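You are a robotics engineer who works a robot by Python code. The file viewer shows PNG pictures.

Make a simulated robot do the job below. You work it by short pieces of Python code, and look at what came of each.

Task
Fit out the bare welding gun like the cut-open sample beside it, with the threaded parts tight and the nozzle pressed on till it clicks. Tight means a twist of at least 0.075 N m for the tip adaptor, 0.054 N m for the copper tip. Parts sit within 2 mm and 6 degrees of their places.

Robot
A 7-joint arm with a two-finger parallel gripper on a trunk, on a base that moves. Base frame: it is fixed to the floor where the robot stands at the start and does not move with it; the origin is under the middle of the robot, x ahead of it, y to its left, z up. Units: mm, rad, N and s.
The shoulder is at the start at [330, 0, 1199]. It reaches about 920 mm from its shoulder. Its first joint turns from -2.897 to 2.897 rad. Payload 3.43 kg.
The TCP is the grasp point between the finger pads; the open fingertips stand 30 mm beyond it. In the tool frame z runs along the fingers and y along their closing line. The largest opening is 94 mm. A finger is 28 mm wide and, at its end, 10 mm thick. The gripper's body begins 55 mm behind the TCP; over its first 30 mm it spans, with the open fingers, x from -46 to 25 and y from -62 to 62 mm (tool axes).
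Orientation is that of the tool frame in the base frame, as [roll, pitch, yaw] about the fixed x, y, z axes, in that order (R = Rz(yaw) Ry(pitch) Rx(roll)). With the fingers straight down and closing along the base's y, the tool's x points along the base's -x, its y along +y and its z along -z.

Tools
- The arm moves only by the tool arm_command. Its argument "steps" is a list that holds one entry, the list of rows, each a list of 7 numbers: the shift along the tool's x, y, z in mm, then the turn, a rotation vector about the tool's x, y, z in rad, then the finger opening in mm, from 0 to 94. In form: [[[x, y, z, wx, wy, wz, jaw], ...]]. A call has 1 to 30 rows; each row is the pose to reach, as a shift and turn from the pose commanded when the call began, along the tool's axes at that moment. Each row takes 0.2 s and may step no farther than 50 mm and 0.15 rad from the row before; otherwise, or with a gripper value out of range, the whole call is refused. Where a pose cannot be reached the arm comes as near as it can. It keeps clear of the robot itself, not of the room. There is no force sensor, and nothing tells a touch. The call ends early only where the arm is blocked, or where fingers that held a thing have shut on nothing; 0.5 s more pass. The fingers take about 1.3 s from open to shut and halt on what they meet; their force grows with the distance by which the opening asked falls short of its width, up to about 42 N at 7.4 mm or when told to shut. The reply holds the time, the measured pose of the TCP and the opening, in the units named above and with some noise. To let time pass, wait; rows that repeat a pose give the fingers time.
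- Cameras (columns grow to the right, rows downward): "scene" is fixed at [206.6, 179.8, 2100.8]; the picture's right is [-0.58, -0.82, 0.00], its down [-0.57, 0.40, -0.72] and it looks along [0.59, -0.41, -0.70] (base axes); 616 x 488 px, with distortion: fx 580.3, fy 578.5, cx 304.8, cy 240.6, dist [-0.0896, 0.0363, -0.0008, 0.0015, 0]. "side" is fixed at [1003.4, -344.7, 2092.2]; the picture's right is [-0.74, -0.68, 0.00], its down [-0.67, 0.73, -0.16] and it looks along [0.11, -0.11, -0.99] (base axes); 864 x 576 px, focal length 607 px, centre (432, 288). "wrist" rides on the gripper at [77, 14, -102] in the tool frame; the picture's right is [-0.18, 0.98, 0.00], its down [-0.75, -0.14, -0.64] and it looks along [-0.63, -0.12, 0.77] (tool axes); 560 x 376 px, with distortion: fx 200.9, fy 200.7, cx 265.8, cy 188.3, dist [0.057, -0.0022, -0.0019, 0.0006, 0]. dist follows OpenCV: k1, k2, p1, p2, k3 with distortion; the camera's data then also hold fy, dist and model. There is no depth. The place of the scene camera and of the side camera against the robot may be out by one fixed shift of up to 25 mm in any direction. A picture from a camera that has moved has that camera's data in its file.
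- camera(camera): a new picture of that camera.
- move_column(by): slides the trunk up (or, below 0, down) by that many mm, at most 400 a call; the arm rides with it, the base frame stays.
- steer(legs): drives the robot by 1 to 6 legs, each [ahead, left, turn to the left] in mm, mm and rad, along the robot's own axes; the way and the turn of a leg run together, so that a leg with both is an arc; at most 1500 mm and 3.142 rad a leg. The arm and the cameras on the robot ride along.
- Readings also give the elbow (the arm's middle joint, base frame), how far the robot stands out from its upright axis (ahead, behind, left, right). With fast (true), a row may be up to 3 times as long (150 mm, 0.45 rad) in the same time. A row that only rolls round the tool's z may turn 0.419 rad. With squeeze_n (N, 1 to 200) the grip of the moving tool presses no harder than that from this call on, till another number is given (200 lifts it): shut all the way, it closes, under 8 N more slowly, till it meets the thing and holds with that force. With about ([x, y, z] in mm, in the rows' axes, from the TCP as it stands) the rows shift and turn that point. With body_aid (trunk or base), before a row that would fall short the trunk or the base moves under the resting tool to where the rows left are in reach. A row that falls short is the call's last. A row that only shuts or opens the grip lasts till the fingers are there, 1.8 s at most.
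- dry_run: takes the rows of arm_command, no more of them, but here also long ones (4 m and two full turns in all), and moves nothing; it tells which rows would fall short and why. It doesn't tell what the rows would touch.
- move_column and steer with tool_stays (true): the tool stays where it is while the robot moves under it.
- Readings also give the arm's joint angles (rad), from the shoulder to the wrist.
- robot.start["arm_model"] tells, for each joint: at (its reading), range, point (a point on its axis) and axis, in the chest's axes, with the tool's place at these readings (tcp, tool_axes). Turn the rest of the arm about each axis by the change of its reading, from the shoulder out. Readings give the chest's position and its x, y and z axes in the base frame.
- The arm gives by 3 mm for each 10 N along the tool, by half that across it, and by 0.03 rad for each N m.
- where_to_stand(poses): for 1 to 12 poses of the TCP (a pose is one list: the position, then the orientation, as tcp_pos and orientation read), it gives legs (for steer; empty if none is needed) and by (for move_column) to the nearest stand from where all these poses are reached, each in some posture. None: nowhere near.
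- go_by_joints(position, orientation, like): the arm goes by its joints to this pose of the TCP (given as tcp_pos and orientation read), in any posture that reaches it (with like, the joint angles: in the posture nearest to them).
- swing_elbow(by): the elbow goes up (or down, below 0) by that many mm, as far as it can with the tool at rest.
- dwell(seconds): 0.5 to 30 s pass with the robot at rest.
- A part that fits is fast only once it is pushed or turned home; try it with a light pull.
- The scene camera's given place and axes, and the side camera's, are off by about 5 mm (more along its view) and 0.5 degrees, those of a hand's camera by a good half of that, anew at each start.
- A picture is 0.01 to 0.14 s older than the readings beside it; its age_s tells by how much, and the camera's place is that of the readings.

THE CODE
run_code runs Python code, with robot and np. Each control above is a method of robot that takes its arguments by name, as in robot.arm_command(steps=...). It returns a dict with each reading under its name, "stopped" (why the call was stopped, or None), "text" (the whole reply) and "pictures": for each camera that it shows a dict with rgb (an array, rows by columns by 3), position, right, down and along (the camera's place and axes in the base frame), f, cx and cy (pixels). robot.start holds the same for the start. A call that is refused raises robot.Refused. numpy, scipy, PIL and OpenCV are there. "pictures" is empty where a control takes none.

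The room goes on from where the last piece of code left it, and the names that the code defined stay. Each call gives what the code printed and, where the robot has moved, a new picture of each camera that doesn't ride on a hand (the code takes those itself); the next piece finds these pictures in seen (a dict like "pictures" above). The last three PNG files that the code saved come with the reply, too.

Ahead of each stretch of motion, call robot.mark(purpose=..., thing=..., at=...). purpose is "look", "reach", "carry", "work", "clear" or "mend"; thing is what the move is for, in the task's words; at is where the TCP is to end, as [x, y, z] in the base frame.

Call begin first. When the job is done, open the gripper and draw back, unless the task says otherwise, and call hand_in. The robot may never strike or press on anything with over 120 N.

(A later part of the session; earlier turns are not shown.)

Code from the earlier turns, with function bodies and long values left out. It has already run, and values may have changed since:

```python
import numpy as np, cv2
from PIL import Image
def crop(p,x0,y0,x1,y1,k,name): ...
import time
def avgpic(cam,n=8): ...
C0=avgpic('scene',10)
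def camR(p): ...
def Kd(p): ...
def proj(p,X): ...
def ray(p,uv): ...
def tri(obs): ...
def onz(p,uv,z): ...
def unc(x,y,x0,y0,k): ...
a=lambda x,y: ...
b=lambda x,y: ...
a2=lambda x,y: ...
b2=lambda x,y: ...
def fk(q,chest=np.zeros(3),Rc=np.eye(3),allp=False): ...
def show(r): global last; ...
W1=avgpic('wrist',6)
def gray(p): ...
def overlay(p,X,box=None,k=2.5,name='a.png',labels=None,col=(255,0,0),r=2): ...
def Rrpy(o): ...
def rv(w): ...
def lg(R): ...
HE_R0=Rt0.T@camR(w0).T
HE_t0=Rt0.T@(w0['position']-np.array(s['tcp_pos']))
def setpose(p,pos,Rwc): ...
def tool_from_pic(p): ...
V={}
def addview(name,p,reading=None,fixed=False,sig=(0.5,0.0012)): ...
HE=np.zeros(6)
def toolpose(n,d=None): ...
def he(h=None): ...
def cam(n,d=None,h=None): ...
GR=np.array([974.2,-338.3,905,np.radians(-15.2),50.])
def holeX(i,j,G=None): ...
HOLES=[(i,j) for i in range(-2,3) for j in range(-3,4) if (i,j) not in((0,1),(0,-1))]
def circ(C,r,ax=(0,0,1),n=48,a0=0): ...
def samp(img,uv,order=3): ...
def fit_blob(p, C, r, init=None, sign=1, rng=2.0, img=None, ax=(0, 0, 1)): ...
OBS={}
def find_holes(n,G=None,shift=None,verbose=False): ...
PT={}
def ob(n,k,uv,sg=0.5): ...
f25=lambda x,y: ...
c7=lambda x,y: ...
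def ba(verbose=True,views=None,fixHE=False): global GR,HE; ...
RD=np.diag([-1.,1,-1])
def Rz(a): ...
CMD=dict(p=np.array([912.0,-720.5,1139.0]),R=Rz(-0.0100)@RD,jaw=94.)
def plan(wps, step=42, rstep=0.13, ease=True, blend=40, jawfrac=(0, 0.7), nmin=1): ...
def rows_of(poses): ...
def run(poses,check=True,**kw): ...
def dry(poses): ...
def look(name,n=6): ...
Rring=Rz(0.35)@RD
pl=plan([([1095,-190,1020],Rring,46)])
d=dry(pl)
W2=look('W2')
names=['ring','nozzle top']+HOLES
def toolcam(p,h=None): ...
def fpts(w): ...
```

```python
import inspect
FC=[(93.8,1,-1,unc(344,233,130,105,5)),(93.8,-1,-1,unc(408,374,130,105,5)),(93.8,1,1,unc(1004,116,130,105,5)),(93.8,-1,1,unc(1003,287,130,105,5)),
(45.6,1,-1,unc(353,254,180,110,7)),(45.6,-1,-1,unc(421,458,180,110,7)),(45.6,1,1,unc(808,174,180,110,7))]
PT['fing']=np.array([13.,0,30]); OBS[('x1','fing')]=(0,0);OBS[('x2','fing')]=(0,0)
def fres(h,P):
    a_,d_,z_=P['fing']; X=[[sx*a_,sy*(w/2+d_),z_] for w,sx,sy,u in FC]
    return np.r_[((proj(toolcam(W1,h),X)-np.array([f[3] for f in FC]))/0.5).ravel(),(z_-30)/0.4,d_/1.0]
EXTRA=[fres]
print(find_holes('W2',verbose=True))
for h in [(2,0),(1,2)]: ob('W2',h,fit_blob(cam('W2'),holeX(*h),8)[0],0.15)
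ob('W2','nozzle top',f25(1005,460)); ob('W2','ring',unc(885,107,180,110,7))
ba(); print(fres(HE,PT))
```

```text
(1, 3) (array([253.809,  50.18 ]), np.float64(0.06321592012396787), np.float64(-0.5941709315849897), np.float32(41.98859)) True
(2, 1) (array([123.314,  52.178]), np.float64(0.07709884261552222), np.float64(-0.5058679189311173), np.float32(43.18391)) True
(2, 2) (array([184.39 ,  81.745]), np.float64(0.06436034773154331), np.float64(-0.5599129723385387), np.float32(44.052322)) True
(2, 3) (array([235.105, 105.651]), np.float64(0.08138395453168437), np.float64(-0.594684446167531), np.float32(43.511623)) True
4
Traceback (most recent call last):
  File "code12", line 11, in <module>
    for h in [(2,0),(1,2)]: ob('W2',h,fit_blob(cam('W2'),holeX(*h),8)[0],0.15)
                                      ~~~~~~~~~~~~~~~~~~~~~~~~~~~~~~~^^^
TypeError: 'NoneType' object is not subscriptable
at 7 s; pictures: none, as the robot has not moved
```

```python
def lin(p,gam=2.2):
    k='lin%g'%gam
    im=(p['rgbf'] if 'rgbf' in p else p['rgb'].astype(np.float32))
    return 255*(im/255)**gam
for gam in(1,1.6,2.2,2.8):
    print(gam,[round(fit_blob(cam(n),holeX(*h),8,img=lin(V[n]['pic'],gam).mean(2))[2],2) for n,h in[('W2',(1,3)),('W2',(2,2)),('W2',(2,3)),('W1',(0,-3)),('W1',(1,-3)),('S0',(0,0)),('C0',(0,0))]])
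def gray(p): return lin(p).mean(2)
print(find_holes('W2'),find_holes('W1'),find_holes('C0'))
ba(); print(fres(HE,PT))
```

```text
1 [np.float64(-0.59), np.float64(-0.56), np.float64(-0.59), np.float64(-0.57), np.float64(-0.6), np.float64(-0.11), np.float64(-0.2)]
1.6 [np.float64(-0.11), np.float64(-0.17), np.float64(-0.13), np.float64(-0.19), np.float64(-0.22), np.float64(-0.01), np.float64(-0.07)]
2.2 [np.float64(0.17), np.float64(0.08), np.float64(0.14), np.float64(0.06), np.float64(0.04), np.float64(0.04), np.float64(0.01)]
2.8 [np.float64(0.36), np.float64(0.26), np.float64(0.33), np.float64(0.24), np.float64(0.22), np.float64(0.07), np.float64(0.06)]
4 11 31
cost 19.616761477320868 HE [ 0.331  1.11   0.732  0.37  -0.746 -0.835] +- [0.752 0.29  1.232 1.39  1.835 1.386] GR [ 953.216 -339.967  906.813   -0.265   49.999] [0.812 0.414 1.31 ]
S0 [-13.774  -4.628   6.125   2.495   5.831   1.12 ] rms 0.07 46 []
C0 [-6.662 -2.848 12.406  4.526  5.289  2.059] rms 0.11 44 []
W0 [ 0.737  0.318 -0.752  1.25  -0.098  0.503] rms 0.06 9 []
W1 [-0.037 -0.039  0.11  -0.267 -0.053 -0.073] rms 0.09 16 []
W2 [ 0.014  0.028 -0.084  0.082 -0.     0.012] rms 0.03 4 []
adaptor top [ 831.837 -861.367  886.875] [1.051 1.071 2.192]
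tip top [ 774.53  -902.099  898.577] [1.296 1.555 2.219]
sample tip [ 898.451 -905.626 1101.103] [1.112 1.472 1.751]
sign bl [ 910.511 -852.225  860.812] [1.412 1.847 3.324]
diff top [1045.274 -863.918  879.576] [1.539 1.452 2.79 ]
plate c1 [1084.013 -748.443  861.147] [1.476 1.068 2.564]
plate c2 [ 969.989 -717.508  860.588] [1.264 0.936 2.578]
plate2 c1 [1110.325 -922.489  859.411] [1.722 2.287 3.828]
table far r [ 1187.304 -1084.572   858.315] [2.077 3.136 4.285]
table near r [ 612.307 -928.61   850.416] [1.433 1.889 2.993]
table far l [1493.71    64.863  865.893] [2.167 1.358 3.237]
ring [1113.725 -132.094  864.13 ] [1.092 0.67  2.036]
nozzle top [1137.536  -21.328  934.176] [1.112 0.689 1.913]
fing [13.385  0.546 30.   ] [0.202 0.357 0.397]
[-0.446 -0.439  0.329  0.322  0.821  0.557 -0.682 -1.087 -0.062 -0.237  0.382  0.571 -0.312  0.255  0.     0.546]
at 7 s; pictures: none, as the robot has not moved
```

```python
pl=plan([([1113.7,-132.1,960],None),([1113.7,-132.1,918],None)],step=35)
r=run(pl); W3=look('W3'); print(find_holes('W3'))
overlay(cam('W3'),[PT['ring'],PT['nozzle top']]+[holeX(*h) for h in HOLES],labels=names); crop(W3,205,65,335,175,8,'b.png')
```

```text
t 9.2 stop None tcp [1114.6, -133.8, 917.6] [3.14, -0.003, -2.79] w 45.4 q [0.225, 1.587, -1.791, 1.826, 1.532, -1.353, 1.243] elb [1021.5, -456.8, 1196.7] chest [650.2, -407.1, 1198.9]
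   n 6 reading-cmd [ 0.9 -1.7 -0.4] [0.465 3.365 1.59 ] trunk [-394.0, 216.0]
W3 pic-reading [-1.019  1.226  0.999] [ 4.017 -2.376  0.653]
1
at 9 s; pictures: scene, side, a.png, b.png
```

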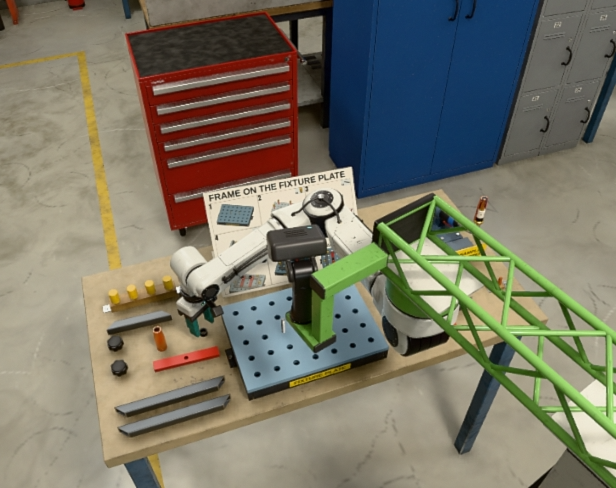

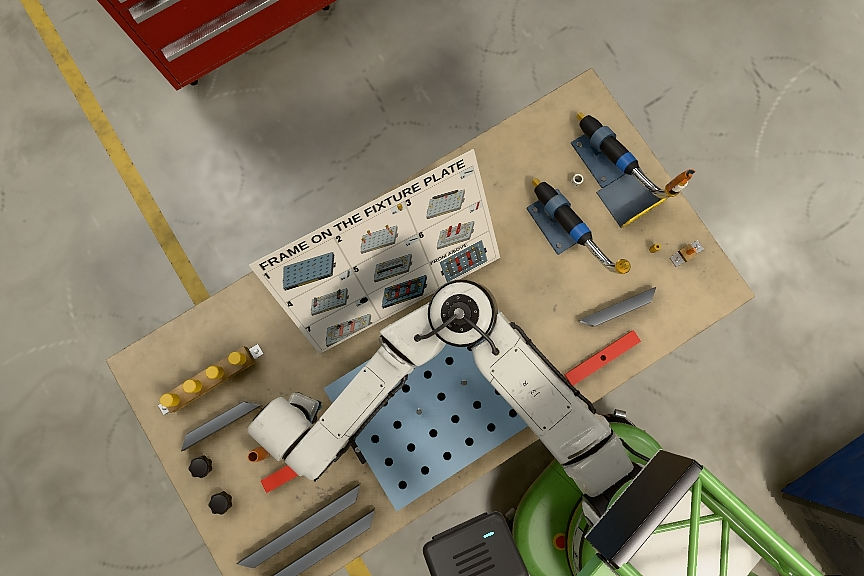

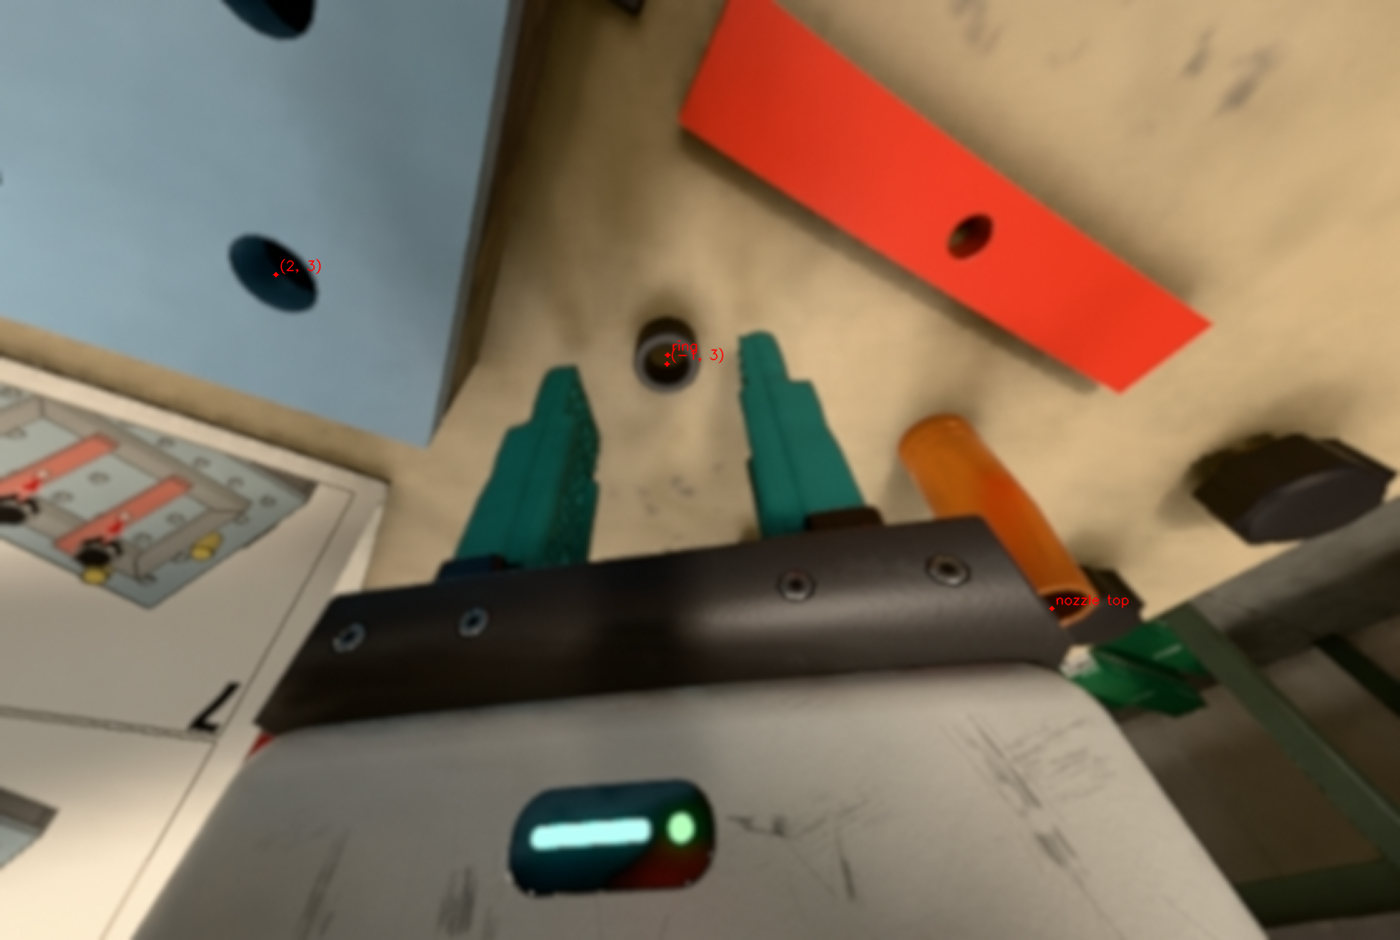

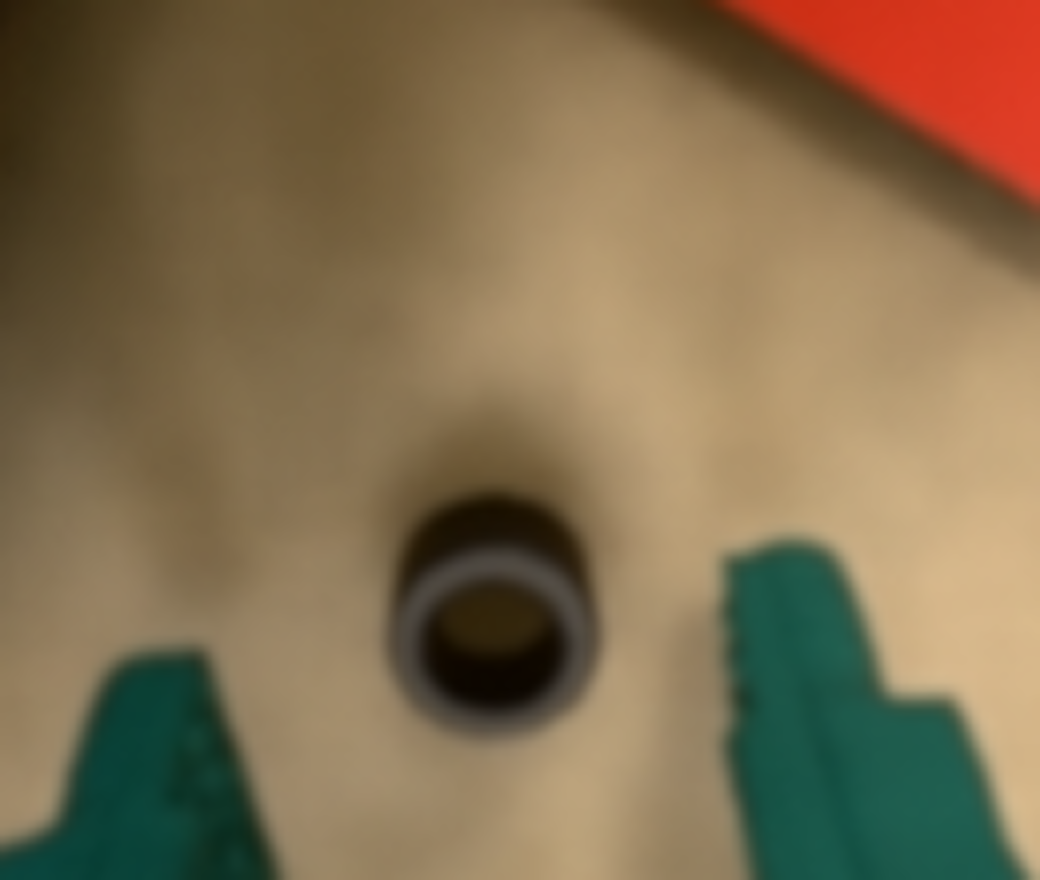

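```python
V['W0']['cmd']=dict(p=np.array([594.3,-312.6,1139.4]),R=RD);V['W1']['cmd']=dict(p=np.array([912.0,-720.5,1139.0]),R=Rz(-0.01)@RD)
for n in['W0','W1','W2','W3']:
    p=V[n]['pic'];c=V[n]['cmd'];rd=V[n]['reading']
    ch=np.array([330,0,1199.]) if n=='W0' else np.array([650.2,-407.2,1199.1]);Rc=np.eye(3) if n=='W0' else Rz(-0.0097)
    pf,Rf=fk(rd['joint angles'],ch,Rc)
    for nm,(t,R) in dict(cmd=(c['p'],c['R']),read=(np.array(rd['tcp_pos']),Rrpy(rd['orientation'])),fk=(pf,Rf)).items():
        print(n,nm,R.T@(p['position']-t),lg(R.T@camR(p).T@HE_R0.T)*1000)
    print(rd['robot x, y, heading'],rd['chest axes'])
```

```text
W0 cmd [  78.2   14.2 -101. ] [ 0.592 -1.    -0.592]
W0 read [  77.09    13.985 -101.785] [0. 0. 0.]
W0 fk [  78.228   14.363 -101.149] [ 0.75  -0.853 -0.569]
[-0.9, -0.4, -0.0] [[1.0, 0.0, -0.0001], [0.0, 1.0, 0.0001], [0.0001, -0.0001, 1.0]]
W1 cmd [  77.643   13.924 -101.2  ] [-2.87  -0.343 -1.211]
W1 read [  78.666   15.03  -101.334] [-2.276 -2.342 -1.807]
W1 fk [  77.068   15.794 -100.884] [-0.92  -1.025 -0.565]
[318.6, -401.2, -0.011] [[1.0, -0.0097, 0.0], [0.0097, 1.0, -0.0001], [0.0, 0.0001, 1.0]]
W2 cmd [  77.164   15.499 -101.6  ] [-4.001  1.85  -0.605]
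W2 read [  76.652   15.92  -102.545] [-2.411 -1.154  0.98 ]
W2 fk [  76.697   16.027 -100.497] [-2.263  0.551 -0.269]
[318.3, -400.8, -0.011] [[1.0, -0.0097, -0.0002], [0.0097, 1.0, 0.0], [0.0002, 0.0, 1.0]]
W3 cmd [  77.457   12.945 -102.4  ] [-4.545 -0.609 -2.25 ]
W3 read [  78.004   15.137 -102.542] [-2.951 -3.613 -0.667]
W3 fk [  76.947   15.488 -100.555] [-3.569 -1.869 -1.741]
[318.3, -400.8, -0.011] [[1.0, -0.0097, -0.0003], [0.0097, 1.0, -0.0001], [0.0003, 0.0001, 1.0]]
at 9 s; pictures: none, as the robot has not moved
```

```python
import scipy.linalg as sla
X={};F={};FIX=set()
def vk(n): return 'v:'+n
class Cam:
    __slots__=('pos','R','k')
    def __init__(s,pos,R,k): s.pos=pos;s.R=R;s.k=k
    def __call__(s,P):
        c=(np.atleast_2d(P)-s.pos)@s.R; fx,fy,cx,cy,d0,d1,d2,d3=s.k
        x=c[:,0]/c[:,2];y=c[:,1]/c[:,2];r2=x*x+y*y;k=1+d0*r2+d1*r2*r2
        return np.stack([fx*(x*k+2*d2*x*y+d3*(r2+2*x*x))+cx,fy*(y*k+d2*(r2+2*y*y)+2*d3*x*y)+cy],1)
def rv(w):
    w=np.asarray(w,float);a=np.sqrt(w@w)
    if a<1e-12: return np.eye(3)
    k=w/a;Kx=np.array([[0,-k[2],k[1]],[k[2],0,-k[0]],[-k[1],k[0],0]]);return np.eye(3)+np.sin(a)*Kx+(1-np.cos(a))*Kx@Kx
def kof(p): return (p['f'],p.get('fy',p['f']),p['cx'],p['cy'])+tuple(np.array(p.get('dist',np.zeros(5)))[:4])
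def mk(n,d=None,h=None,tool=False):
    v=V[n];d=X[vk(n)] if d is None else d;h=X['HE'] if h is None else h
    t,R=v['p0']+d[:3],rv(d[3:]/1000)@v['R0']
    if v['fixed']: return Cam(t,R,kof(v['pic']))
    ht,hR=HE_t0+h[:3],rv(h[3:]/1000)@HE_R0
    return Cam(ht,hR,kof(v['pic'])) if tool else Cam(t+R@ht,R@hR,kof(v['pic']))
def tp(n): d=X[vk(n)];return V[n]['p0']+d[:3],rv(d[3:]/1000)@V[n]['R0']
def cam(n,tool=False): c=mk(n,tool=tool);return setpose(V[n]['pic'],c.pos,c.R)
def prior(k,mu,sg,key=None):
    mu=np.array(mu,float);sg=np.array(sg,float);F[key or('prior',k)]=([k],lambda x:(x-mu)/sg,False)
def regview(n):
    X[vk(n)]=V[n]['d'].copy();sg=V[n]['sig'];prior(vk(n),np.zeros(6),[sg[0]]*3+[sg[1]*1000]*3)
def ob(n,k,uv,sg=0.5):
    uv=np.array(uv,float)
    if isinstance(k,tuple): F[('pt',n,k)]=([vk(n),'HE','GR'],lambda d,h,G:(mk(n,d,h)(holeX(*k,G/[1,1,1,1000,1]))[0]-uv)/sg,True)
    else: F[('pt',n,k)]=([vk(n),'HE',k],lambda d,h,P:(mk(n,d,h)(P)[0]-uv)/sg,True)
def solve(free=None,it=4):
    global SD,COV,IDX
    used={b for f in F.values() for b in f[0]}
    free=[k for k in (X if free is None else free) if k in used and k not in FIX];idx={};o=0
    for k in free: idx[k]=np.arange(o,o+len(X[k]));o+=len(X[k])
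    for _ in range(it):
        Hh=np.eye(o)*1e-6;g=np.zeros(o);cost=0
        for key,(bl,fn,rob) in F.items():
            if not any(b in idx for b in bl): continue
            vals=[X[b] for b in bl];r=fn(*vals);J=[];I=[]
            for i,b in enumerate(bl):
                if b not in idx: continue
                for j in range(len(vals[i])):
                    v2=list(vals);v2[i]=vals[i].copy();v2[i][j]+=1e-3;J.append((fn(*v2)-r)*1e3);I.append(idx[b][j])
            J=np.array(J).T;w=1/(1+r*r/4) if rob else np.ones(len(r))
            if isinstance(rob,float): w=w*rob
            Hh[np.ix_(I,I)]+=J.T@(J*w[:,None]);g[I]+=J.T@(w*r);cost+=(w*r*r).sum()
        dx=-np.linalg.solve(Hh,g)
        for k in free: X[k]=X[k]+dx[idx[k]]
        if np.abs(dx).max()<0.01: break
    COV=np.linalg.inv(Hh);sd=np.sqrt(np.diag(COV));SD={k:sd[idx[k]] for k in free};IDX=idx;return cost
def rep(*ks):
    for k in ks: print(k,X[k].round(2),'+-',SD.get(k,np.zeros(1)).round(2))
X['HE']=HE.copy();prior('HE',np.zeros(6),[3,3,3,5,5,5]);X['GR']=GR*[1,1,1,1000,1];prior('GR',[950,-340,905,-265,50],[99,99,99,99,.02])
for n in V: regview(n)
for k in PT: X[k]=PT[k].copy()
for (n,k),(uv,sg) in OBS.items():
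    if n in V and k!='ring': ob(n,k,uv,sg)
F['fing']=(['HE','fing'],lambda h,f:fres(h,{'fing':f}),False)
def holes(n):
    global GR
    GR=X['GR']/[1,1,1,1000,1];c=find_holes(n)
    for (m,k),(uv,sg) in list(OBS.items()):
        if m==n and isinstance(k,tuple): ob(n,k,uv,sg)
    return c
def look(name,n=6):
    p=avgpic('wrist',n); addview(name,p,last); V[name]['cmd']=dict(CMD); regview(name); return p
# ---- solids of revolution: pose block (x,y,z,tx,ty in mrad slope), axis up (or -z in the tool frame)
def frame(P,tool=False):
    a=np.array([P[3]/1000,P[4]/1000,-1. if tool else 1.]);a/=np.sqrt(a@a);e1=np.array([1.,0,0])-a[0]*a;e1/=np.sqrt(e1@e1);return P[:3],a,e1,np.array([a[1]*e1[2]-a[2]*e1[1],a[2]*e1[0]-a[0]*e1[2],a[0]*e1[1]-a[1]*e1[0]])
def curve(kind,g,t,P,c,tool):
    o,a,e1,e2=frame(P,tool);v=c.pos-o;ph=np.arctan2(v@e2,v@e1)
    if kind=='arc':
        r,z=g;an=ph+t;return o+z*a+r*(np.outer(np.cos(an),e1)+np.outer(np.sin(an),e2))
    r0,z0,r1,z1=g;m=(r1-r0)/(z1-z0);D=np.hypot(v@e1,v@e2)
    an=ph+(1 if kind=='L' else -1)*np.arccos(np.clip((r0+m*(v@a-z0))/D,-1,1));u=np.cos(an)*e1+np.sin(an)*e2
    return o+np.outer(z0+t*(z1-z0),a)+np.outer(r0+t*(r1-r0),u)
BODY=np.array([(0,376),(50,376),(86,312),(104,297),(99,287),(130,236),(396,204),(427,254),(430,268),(442,276),(504,376)],np.int32)
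def mask(n):
    v=V[n]
    if 'mask' not in v:
        im=v['pic']['rgb'].astype(float);m=np.zeros(im.shape[:2],np.uint8)
        if not v['fixed']:
            m=((im[...,1]>1.7*im[...,0]+6)&(im[...,1]>im[...,2]*1.0)).astype(np.uint8);m[:115]=0;m[:,:110]=0;m[:,440:]=0;m=cv2.morphologyEx(m,cv2.MORPH_OPEN,np.ones((3,3),np.uint8));cv2.fillPoly(m,[BODY[1:]],1)
            m=cv2.dilate(m,cv2.getStructuringElement(cv2.MORPH_ELLIPSE,(7,7)))
        v['mask']=m
    return v['mask']
def limg(n):
    v=V[n]
    if 'lin' not in v: v['lin']=lin(v['pic'],2.0)
    return v['lin']
E={}
def edge(n,name,pose,dims,kind,g,t,tool=False,sg=0.25,pol=0,usemask=True,col=None):
    t=np.radians(np.linspace(t[0],t[1],max(4,int(abs(t[1]-t[0])/8)))) if kind=='arc' else np.linspace(t[0],t[1],12)
    E[(n,pose,name)]=dict(n=n,pose=pose,dims=dims,kind=kind,g=g,t=t,tool=tool,sg=sg,pol=pol,usemask=usemask,col=col)
def measure(keys,rng=2.0,thr=2.0):
    for key in keys:
        e=E[key];n=e['n'];c=mk(n,tool=e['tool']);P=X[e['pose']];g=e['g'](X[e['dims']]);t=e['t'];im=limg(n)
        q=c(curve(e['kind'],g,t,P,c,e['tool']));tn=c(curve(e['kind'],g,t+1e-3,P,c,e['tool']))-q
        nn=np.stack([tn[:,1],-tn[:,0]],1);nn/=np.linalg.norm(nn,axis=1)[:,None]
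        g2=(g[0]+.01,g[1]) if e['kind']=='arc' else (g[0]+.01,g[1],g[2]+.01,g[3])
        nn*=np.sign(((c(curve(e['kind'],g2,t,P,c,e['tool']))-q)*nn).sum(1))[:,None]
        ok=(q[:,0]>3)&(q[:,1]>3)&(q[:,0]<im.shape[1]-4)&(q[:,1]<im.shape[0]-4)
        F.pop(('e',)+key,None);e['m']=np.zeros((0,2))
        if e['usemask']: ok[ok]=mask(n)[np.round(q[ok,1]).astype(int),np.round(q[ok,0]).astype(int)]==0
        if ok.sum()<2: continue
        sp=np.linalg.norm(np.diff(q,axis=0),axis=1).mean();q,nn,t=q[ok],nn[ok],t[ok]
        ss=np.arange(-rng,rng+.01,.1);pr=samp(im,q[:,None]+ss[None,:,None]*nn[:,None]);dd=np.gradient(pr,axis=1)*10
        d=dd@(np.array(e['col'])/np.linalg.norm(e['col'])) if e['col'] is not None else (np.linalg.norm(dd,axis=2) if e['pol']==0 else e['pol']*dd.sum(2)/1.73)
        pk=(d[:,1:-1]>=d[:,:-2])&(d[:,1:-1]>d[:,2:]);sc=np.where(pk,d[:,1:-1]*np.exp(-.5*(ss[1:-1]/rng)**2),0);i=sc.argmax(1)+1;ar=np.arange(len(i));ok=sc.max(1)>thr
        if ok.sum()<2: continue
        den=d[ar,i-1]-2*d[ar,i]+d[ar,i+1];o=ss[i]+.05*(d[ar,i-1]-d[ar,i+1])/np.minimum(den,-1e-9)
        m=(q+o[:,None]*nn)[ok];nn=nn[ok];t=t[ok];e['m']=m
        def fn(d_,h,P,D,e=e,m=m,nn=nn,t=t,n=n):
            c=mk(n,d_,h,e['tool']);return ((c(curve(e['kind'],e['g'](D),t,P,c,e['tool']))-m)*nn).sum(1)/e['sg']
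        F[('e',)+key]=([vk(n),'HE',e['pose'],e['dims']],fn,float(min(1,sp/5)))
def ekeys(views=None,pose=None): return [k for k in E if (views is None or k[0] in views) and (pose is None or k[1] in ([pose] if isinstance(pose,str) else pose))]
def fit(keys,free=None,rngs=(3,2,1.5)):
    for r_ in rngs: measure(keys,r_);c=solve(free,3)
    return c
def drop(keys):
    for k in list(keys): E.pop(k,None);F.pop(('e',)+k,None)
def eres(keys):
    for k in keys:
        f=F.get(('e',)+k)
        if f: r=f[1](*[X[b] for b in f[0]])*E[k]['sg'];print('  ',k,len(r),'mean %.2f sd %.2f'%(r.mean(),r.std()))
def draw(n,pose=None,half=None,size=600,ctr=None,gain=1.0,plain=False):
    ks=ekeys([n],pose);Q=[]
    for k in ks:
        e=E[k];c=mk(n,tool=e['tool']);Q.append(c(curve(e['kind'],e['g'](X[e['dims']]),e['t'],X[e['pose']],c,e['tool'])))
    if ctr is None: A=np.vstack(Q);ctr=(A.max(0)+A.min(0))/2;half=half or (A.max(0)-A.min(0)).max()/2+8
    k=size/2/half;M=np.array([[k,0,size/2-k*ctr[0]],[0,k,size/2-k*ctr[1]]]);p=V[n]['pic']
    im=cv2.warpAffine(p.get('rgbf',p['rgb']).astype(np.float32),M,(size,size),flags=cv2.INTER_CUBIC);im=(255*(np.clip(im,0,255)/255)**(1/gain)).astype(np.uint8)
    T=lambda q:np.round((q*k+M[:,2])*16).astype(np.int32)
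    if not plain:
      for kk,q in zip(ks,Q):
        cv2.polylines(im,[T(q)],False,(0,255,255),1,cv2.LINE_AA,4)
        for m in T(E[kk].get('m',np.zeros((0,2)))): cv2.circle(im,(int(m[0]),int(m[1])),24,(255,0,0),-1,cv2.LINE_AA,4)
    return im
def sheet(ims,name='a.png',cols=2):
    ims=list(ims)
    while len(ims)%cols: ims.append(np.zeros_like(ims[0]))
    Image.fromarray(np.vstack([np.hstack(ims[i:i+cols]) for i in range(0,len(ims),cols)])).save(name)
holes('W3')
X['tz']=np.array([857.]);prior('tz',[857],[10])
def ontable(k,xy,dz=0):
    X[k]=np.r_[xy,X['tz'][0]+dz,0,0.];F[('tab',k)]=([k,'tz'],lambda P,z:np.array([(P[2]-z[0]-dz)/0.15,P[3]/1.,P[4]/1.]),False)
ontable('ringT',[1113.7,-132.1]);X['ringD']=np.array([11.,8,12]);prior('ringD',X['ringD'],[3,3,5])
def ring_edges(n,pose,tool=False,full=True,usemask=True):
    kw=dict(tool=tool,usemask=usemask)
    edge(n,'bot',pose,'ringD','arc',lambda D:(D[0],0),(-80,80),pol=1,sg=.4,**kw);edge(n,'topfar',pose,'ringD','arc',lambda D:(D[0],D[2]),(95,265),pol=1,**kw)
    if full:
        edge(n,'topnear',pose,'ringD','arc',lambda D:(D[0],D[2]),(-55,55),pol=-1,**kw);edge(n,'in',pose,'ringD','arc',lambda D:(D[1],D[2]),(0,352),pol=1,**kw)
for n in['S0','C0','W2','W3']: ring_edges(n,'ringT',full=n=='W3')
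X['bar hole']=onz(cam('W3'),f25(970,236),869)
for n,i0 in[('S0',(301.5,465)),('C0',(186,357)),('W2',f25(960,239)),('W3',f25(970,236))]:
    f=fit_blob(cam(n),X['bar hole'],5.5,i0,img=limg(n)[...,0]);print(f);ob(n,'bar hole',f[0],.15)
t=time.time();print(fit(ekeys()),time.time()-t);rep('HE','GR','tz','ringT','ringD','bar hole','v:W2','v:W3');eres(ekeys())
sheet([draw(n) for n in['S0','C0','W2','W3']])
t3,R3=tp('W3');print('ring in tool',R3.T@(X['ringT'][:3]-t3),'tool-cmd',t3-CMD['p'])
```

```text
(array([301.251, 464.777]), np.float64(0.13248846481889348), np.float64(0.057642910422768125), np.float32(99.05407))
(array([185.675, 357.317]), np.float64(0.03976312485319486), np.float64(0.008460557737112219), np.float32(81.552925))
(array([383.587,  95.229]), np.float64(0.054284705518692584), np.float64(0.08795773850255782), np.float32(63.178272))
(array([387.535,  94.354]), np.float64(0.07405775387755976), np.float64(0.33336611764935636), np.float32(58.938858))
60.982790318765346 0.9106512069702148
HE [ 0.4   1.12  0.77  0.33 -1.29 -0.61] +- [0.73 0.27 1.21 1.3  1.71 1.26]
GR [ 953.3  -340.03  906.88 -264.63   50.  ] +- [0.76 0.35 1.26 1.13 0.02]
tz [856.17] +- [1.5]
ringT [1114.03 -132.22  856.17    0.09    0.01] +- [0.84 0.38 1.49 1.   1.  ]
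ringD [10.62  7.94 14.88] +- [0.08 0.07 0.46]
bar hole [1063.99  -56.29  868.66] +- [0.78 0.45 1.35]
v:W2 [ 0.04 -0.05  0.05  0.12 -0.06  0.29] +- [0.35 0.33 0.33 1.05 1.14 0.83]
v:W3 [-0.03  0.09 -0.14  0.12 -0.1  -0.48] +- [0.37 0.34 0.33 1.15 1.16 0.95]
   ('S0', 'ringT', 'bot') 20 mean -0.05 sd 0.10
   ('S0', 'ringT', 'topfar') 21 mean -0.13 sd 0.16
   ('C0', 'ringT', 'bot') 20 mean 0.12 sd 0.13
   ('C0', 'ringT', 'topfar') 21 mean 0.15 sd 0.11
   ('W2', 'ringT', 'bot') 20 mean -0.12 sd 0.16
   ('W2', 'ringT', 'topfar') 8 mean 0.03 sd 0.21
   ('W3', 'ringT', 'bot') 20 mean -0.08 sd 0.20
   ('W3', 'ringT', 'topfar') 21 mean -0.13 sd 0.21
   ('W3', 'ringT', 'topnear') 13 mean 0.31 sd 0.21
   ('W3', 'ringT', 'in') 44 mean 0.00 sd 0.17
ring in tool [-0.331  0.64  61.79 ] tool-cmd [ 0.365 -0.994 -0.038]
at 9 s; pictures: a.png
```

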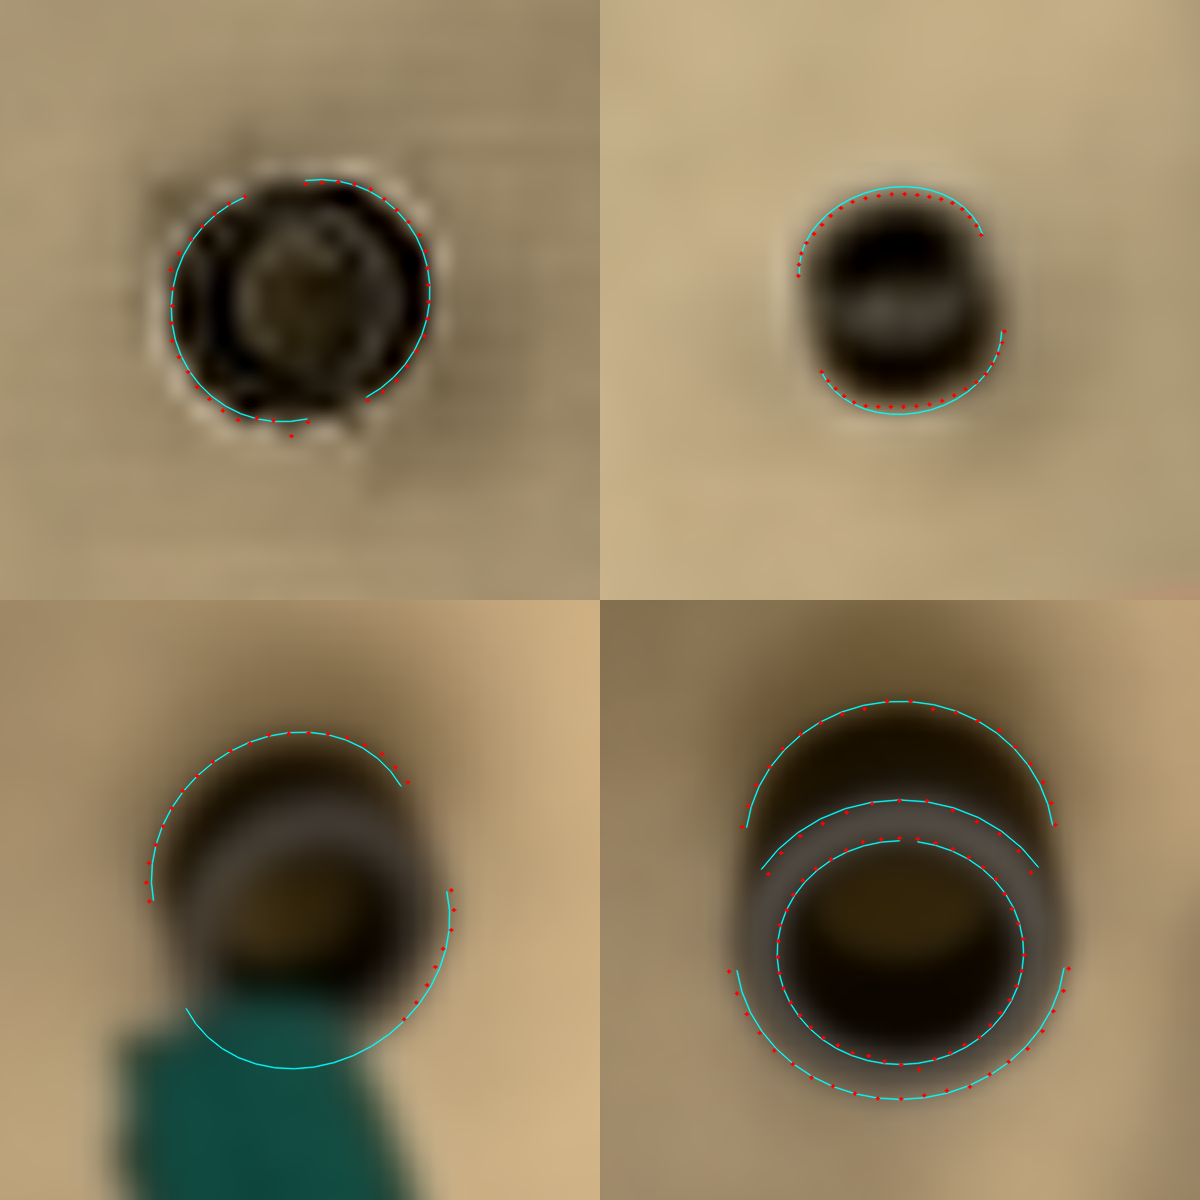

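```python
pg=CMD['p']+CMD['R']@np.array([-0.3,0.5,27.3])
pl=plan([(pg,None)],step=25)+[(pg,CMD['R'],0.)]
r=run(pl,squeeze_n=20); W4=look('W4'); print(holes('W4'))
f=fit_blob(cam('W4'),X['bar hole'],5.6,None,img=limg('W4')[...,0],rng=3);print(f);ob('W4','bar hole',f[0],.15)
t4,R4=tp('W4');X['ringH']=np.r_[R4.T@(X['ringT'][:3]-t4),0,0];print(X['ringH']);prior('ringH',X['ringH'],[2,2,1,10,10])
ring_edges('W4','ringH',tool=True)
fit(ekeys(['W4']));rep('HE','ringH','ringD','v:W4');t4,R4=tp('W4');print(R4.T@(X['ringT'][:3]-t4))
sheet([draw('W4',half=40),draw('W4',half=40,plain=True,gain=1.5)])
```

```text
t 12.4 stop None tcp [1114.1, -132.8, 890.6] [3.14, -0.003, -2.79] w 20.8 q [0.22, 1.541, -1.822, 1.808, 1.484, -1.332, 1.241] elb [1019.0, -454.7, 1175.6] chest [650.2, -407.1, 1199.0]
   n 4 reading-cmd [ 0.29  -1.273 -0.1  ] [0.465 3.365 1.59 ] trunk [-394.0, 216.0]
W4 pic-reading [-0.259  0.809  1.003] [ 2.734 -0.047  0.828]
1
(array([407.995, 108.206]), np.float64(0.07966386785320939), np.float64(0.18643008354379073), np.float32(56.916595))
[-0.202  0.046 34.927  0.     0.   ]
HE [ 0.75  1.18  0.25  0.3  -1.59 -0.54] +- [0.6  0.26 0.97 1.28 1.66 1.22]
ringH [-0.45 -0.25 35.14  1.79  2.04] +- [0.55 0.23 0.84 8.57 9.4 ]
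ringD [10.63  7.96 14.51] +- [0.07 0.06 0.34]
v:W4 [-0.25 -0.65  0.41 -0.03 -0.01 -0.32] +- [0.31 0.29 0.28 1.14 1.19 0.89]
[-0.534  0.849 34.562]
at 12 s; pictures: scene, side, a.png
```

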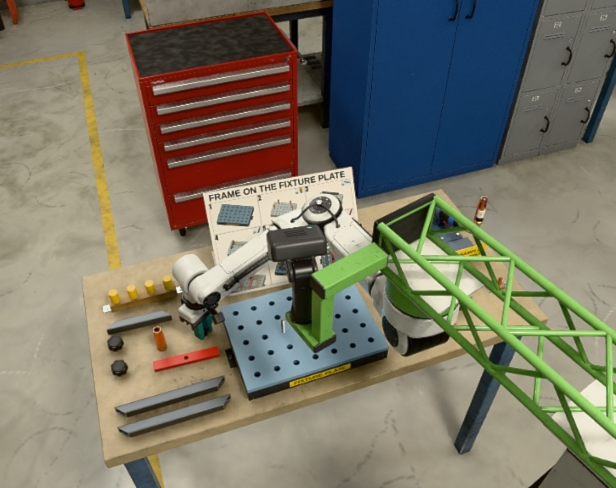

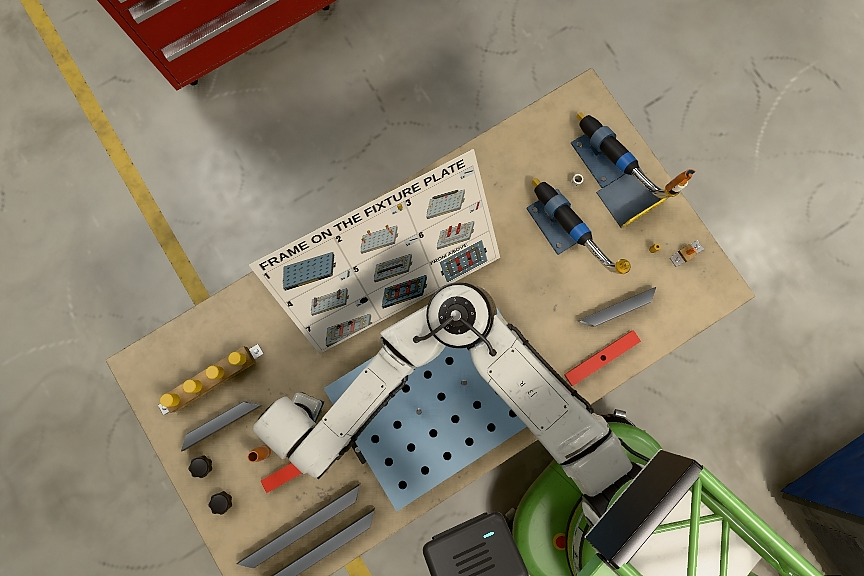

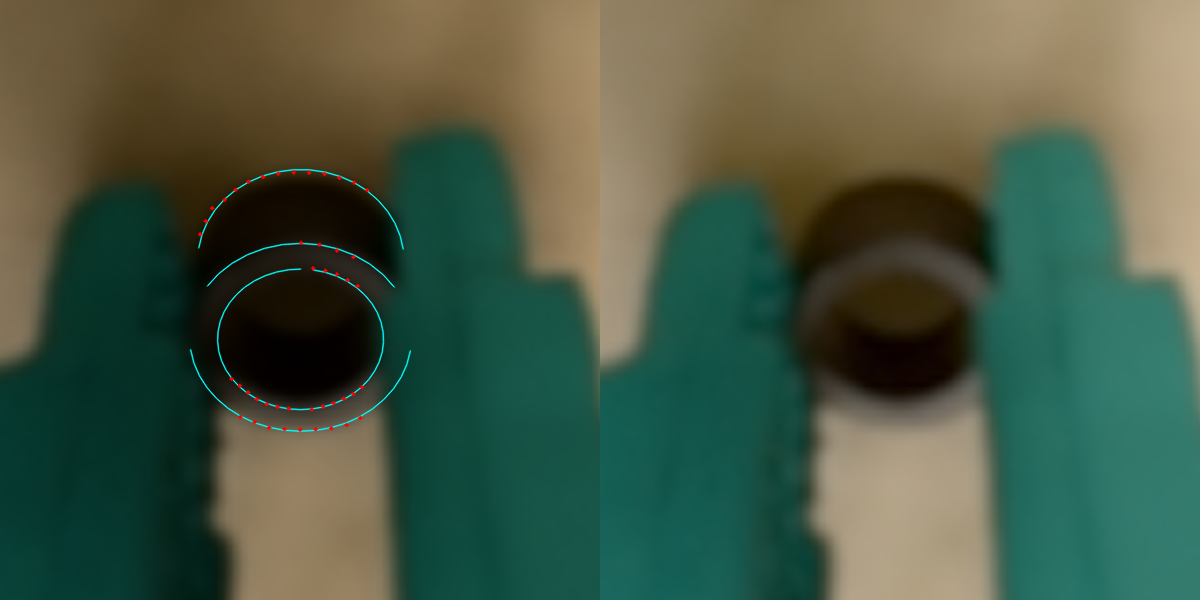

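```python
F.pop(('prior','ringH'))
def inhand(kH,kT,n):
    def fn(H_,T_,d):
        t,R=V[n]['p0']+d[:3],rv(d[3:]/1000)@V[n]['R0'];p=R.T@(T_[:3]-t);a=R.T@frame(T_)[1]
        return np.array([(H_[0]-p[0])/0.7,H_[1]/0.3,(H_[2]-p[2])/0.3,(H_[3]-a[0]*1000)/10,H_[4]/8])
    F[('inhand',kH)]=([kH,kT,vk(n)],fn,False)
inhand('ringH','ringT','W4');solve();rep('HE','ringH','tz')
cs={n:cam(n) for n in V}
top=tri([(cs['S0'],a(228,990)),(cs['C0'],b(174,558)),(cs['W0'],c7(587,790)),(cs['W1'],unc(985,622,135,15,9))]);print(top)
col=tri([(cs['S0'],a(208,1002)),(cs['C0'],b(160,630)),(cs['W0'],c7(655,695)),(cs['W1'],unc(996,535,135,15,9))]);print(col)
print(tri([(cs['S0'],a(650,318)),(cs['C0'],b(538,328)),(cs['W0'],c7(190,797)),(cs['W1'],unc(898,262,10,105,10))]),X['sample tip'])
d=top[0]-col[0];print(d/np.linalg.norm(d),np.linalg.norm(d))
sheet([draw(n,half=h,ctr=mk(n)(col[0])[0],plain=True) for n,h in[('S0',22),('C0',22),('W0',22),('W1',28)]])
```

```text
HE [ 0.68  1.2   0.41  0.35 -1.63 -0.57] +- [0.7  0.25 1.16 1.27 1.66 1.22]
ringH [-0.33 -0.15 34.96  3.32  0.03] +- [0.77 0.19 1.37 8.47 7.49]
tz [856.65] +- [1.39]
(array([ 872.883, -730.678, 1051.418]), [array([ 1.57, -0.65]), array([-0.31, -0.07]), array([ 1.21, -0.29]), array([ 0.76, -0.86])])
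(array([ 872.089, -732.165, 1024.898]), [array([-0.05,  0.5 ]), array([ 0.05, -0.21]), array([-0.09, -0.27]), array([-0.01,  0.98])])
(array([ 896.691, -903.438, 1024.769]), [array([0.51, 0.2 ]), array([-0.15, -0.11]), array([ 0.48, -0.31]), array([-0.16,  0.42])]) [ 898.303 -905.577 1101.341]
[0.03  0.056 0.998] 26.573245374991878
at 12 s; pictures: a.png
```

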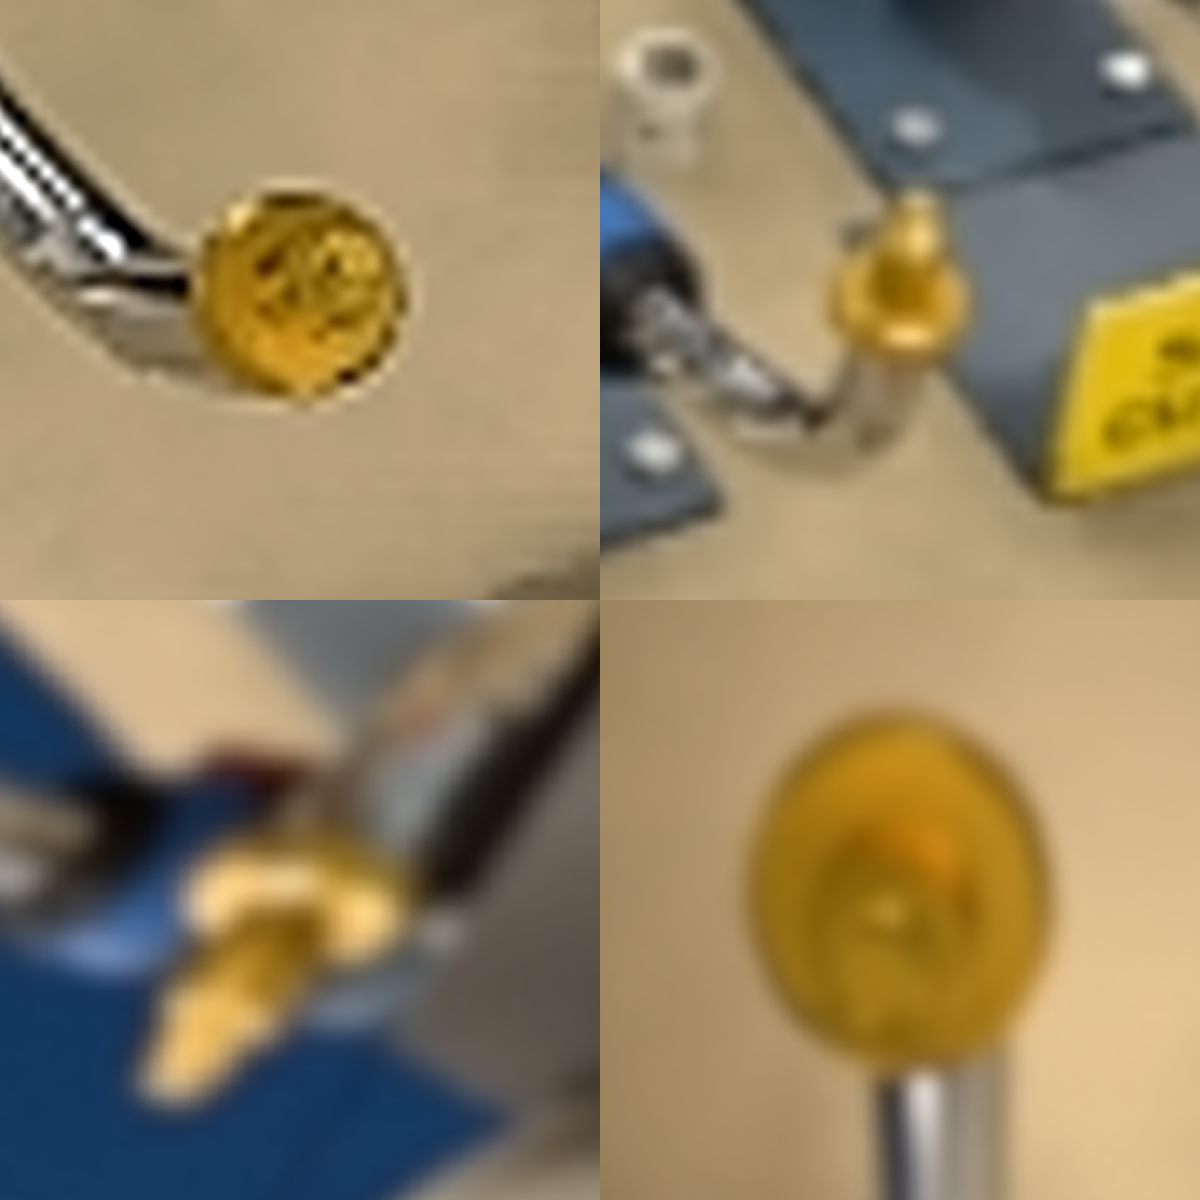

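```python
robot.mark(purpose='carry',thing='black insulator ring',at=[872,-732,1062])
pl=plan([([1112,-135,985],None),([1020,-360,1090],None),([898,-635,1113],None)],blend=70)
r=run(pl); W5=look('W5'); print(holes('W5'))
overlay(cam('W5'),[top[0],col[0]]); sheet([draw('W5',half=35,ctr=mk('W5')(col[0]+[0,0,10])[0],plain=True),draw('W5',half=40,ctr=(266,160),plain=True,gain=1.5)],'b.png')
```

```text
t 16.4 stop None tcp [898.6, -638.1, 1111.9] [3.138, -0.003, -2.79] w 20.7 q [1.843, 1.733, -1.196, 2.482, 1.972, -1.667, 0.328] elb [581.2, -765.9, 1271.9] chest [650.1, -407.2, 1199.3]
   n 18 reading-cmd [ 0.6 -3.1 -1.1] [2.343 4.052 1.587] trunk [-394.0, 216.0]
W5 pic-reading [-2.062  2.242  0.891] [ 0.343 -0.676  0.646]
29
at 16 s; pictures: scene, side, a.png, b.png
```

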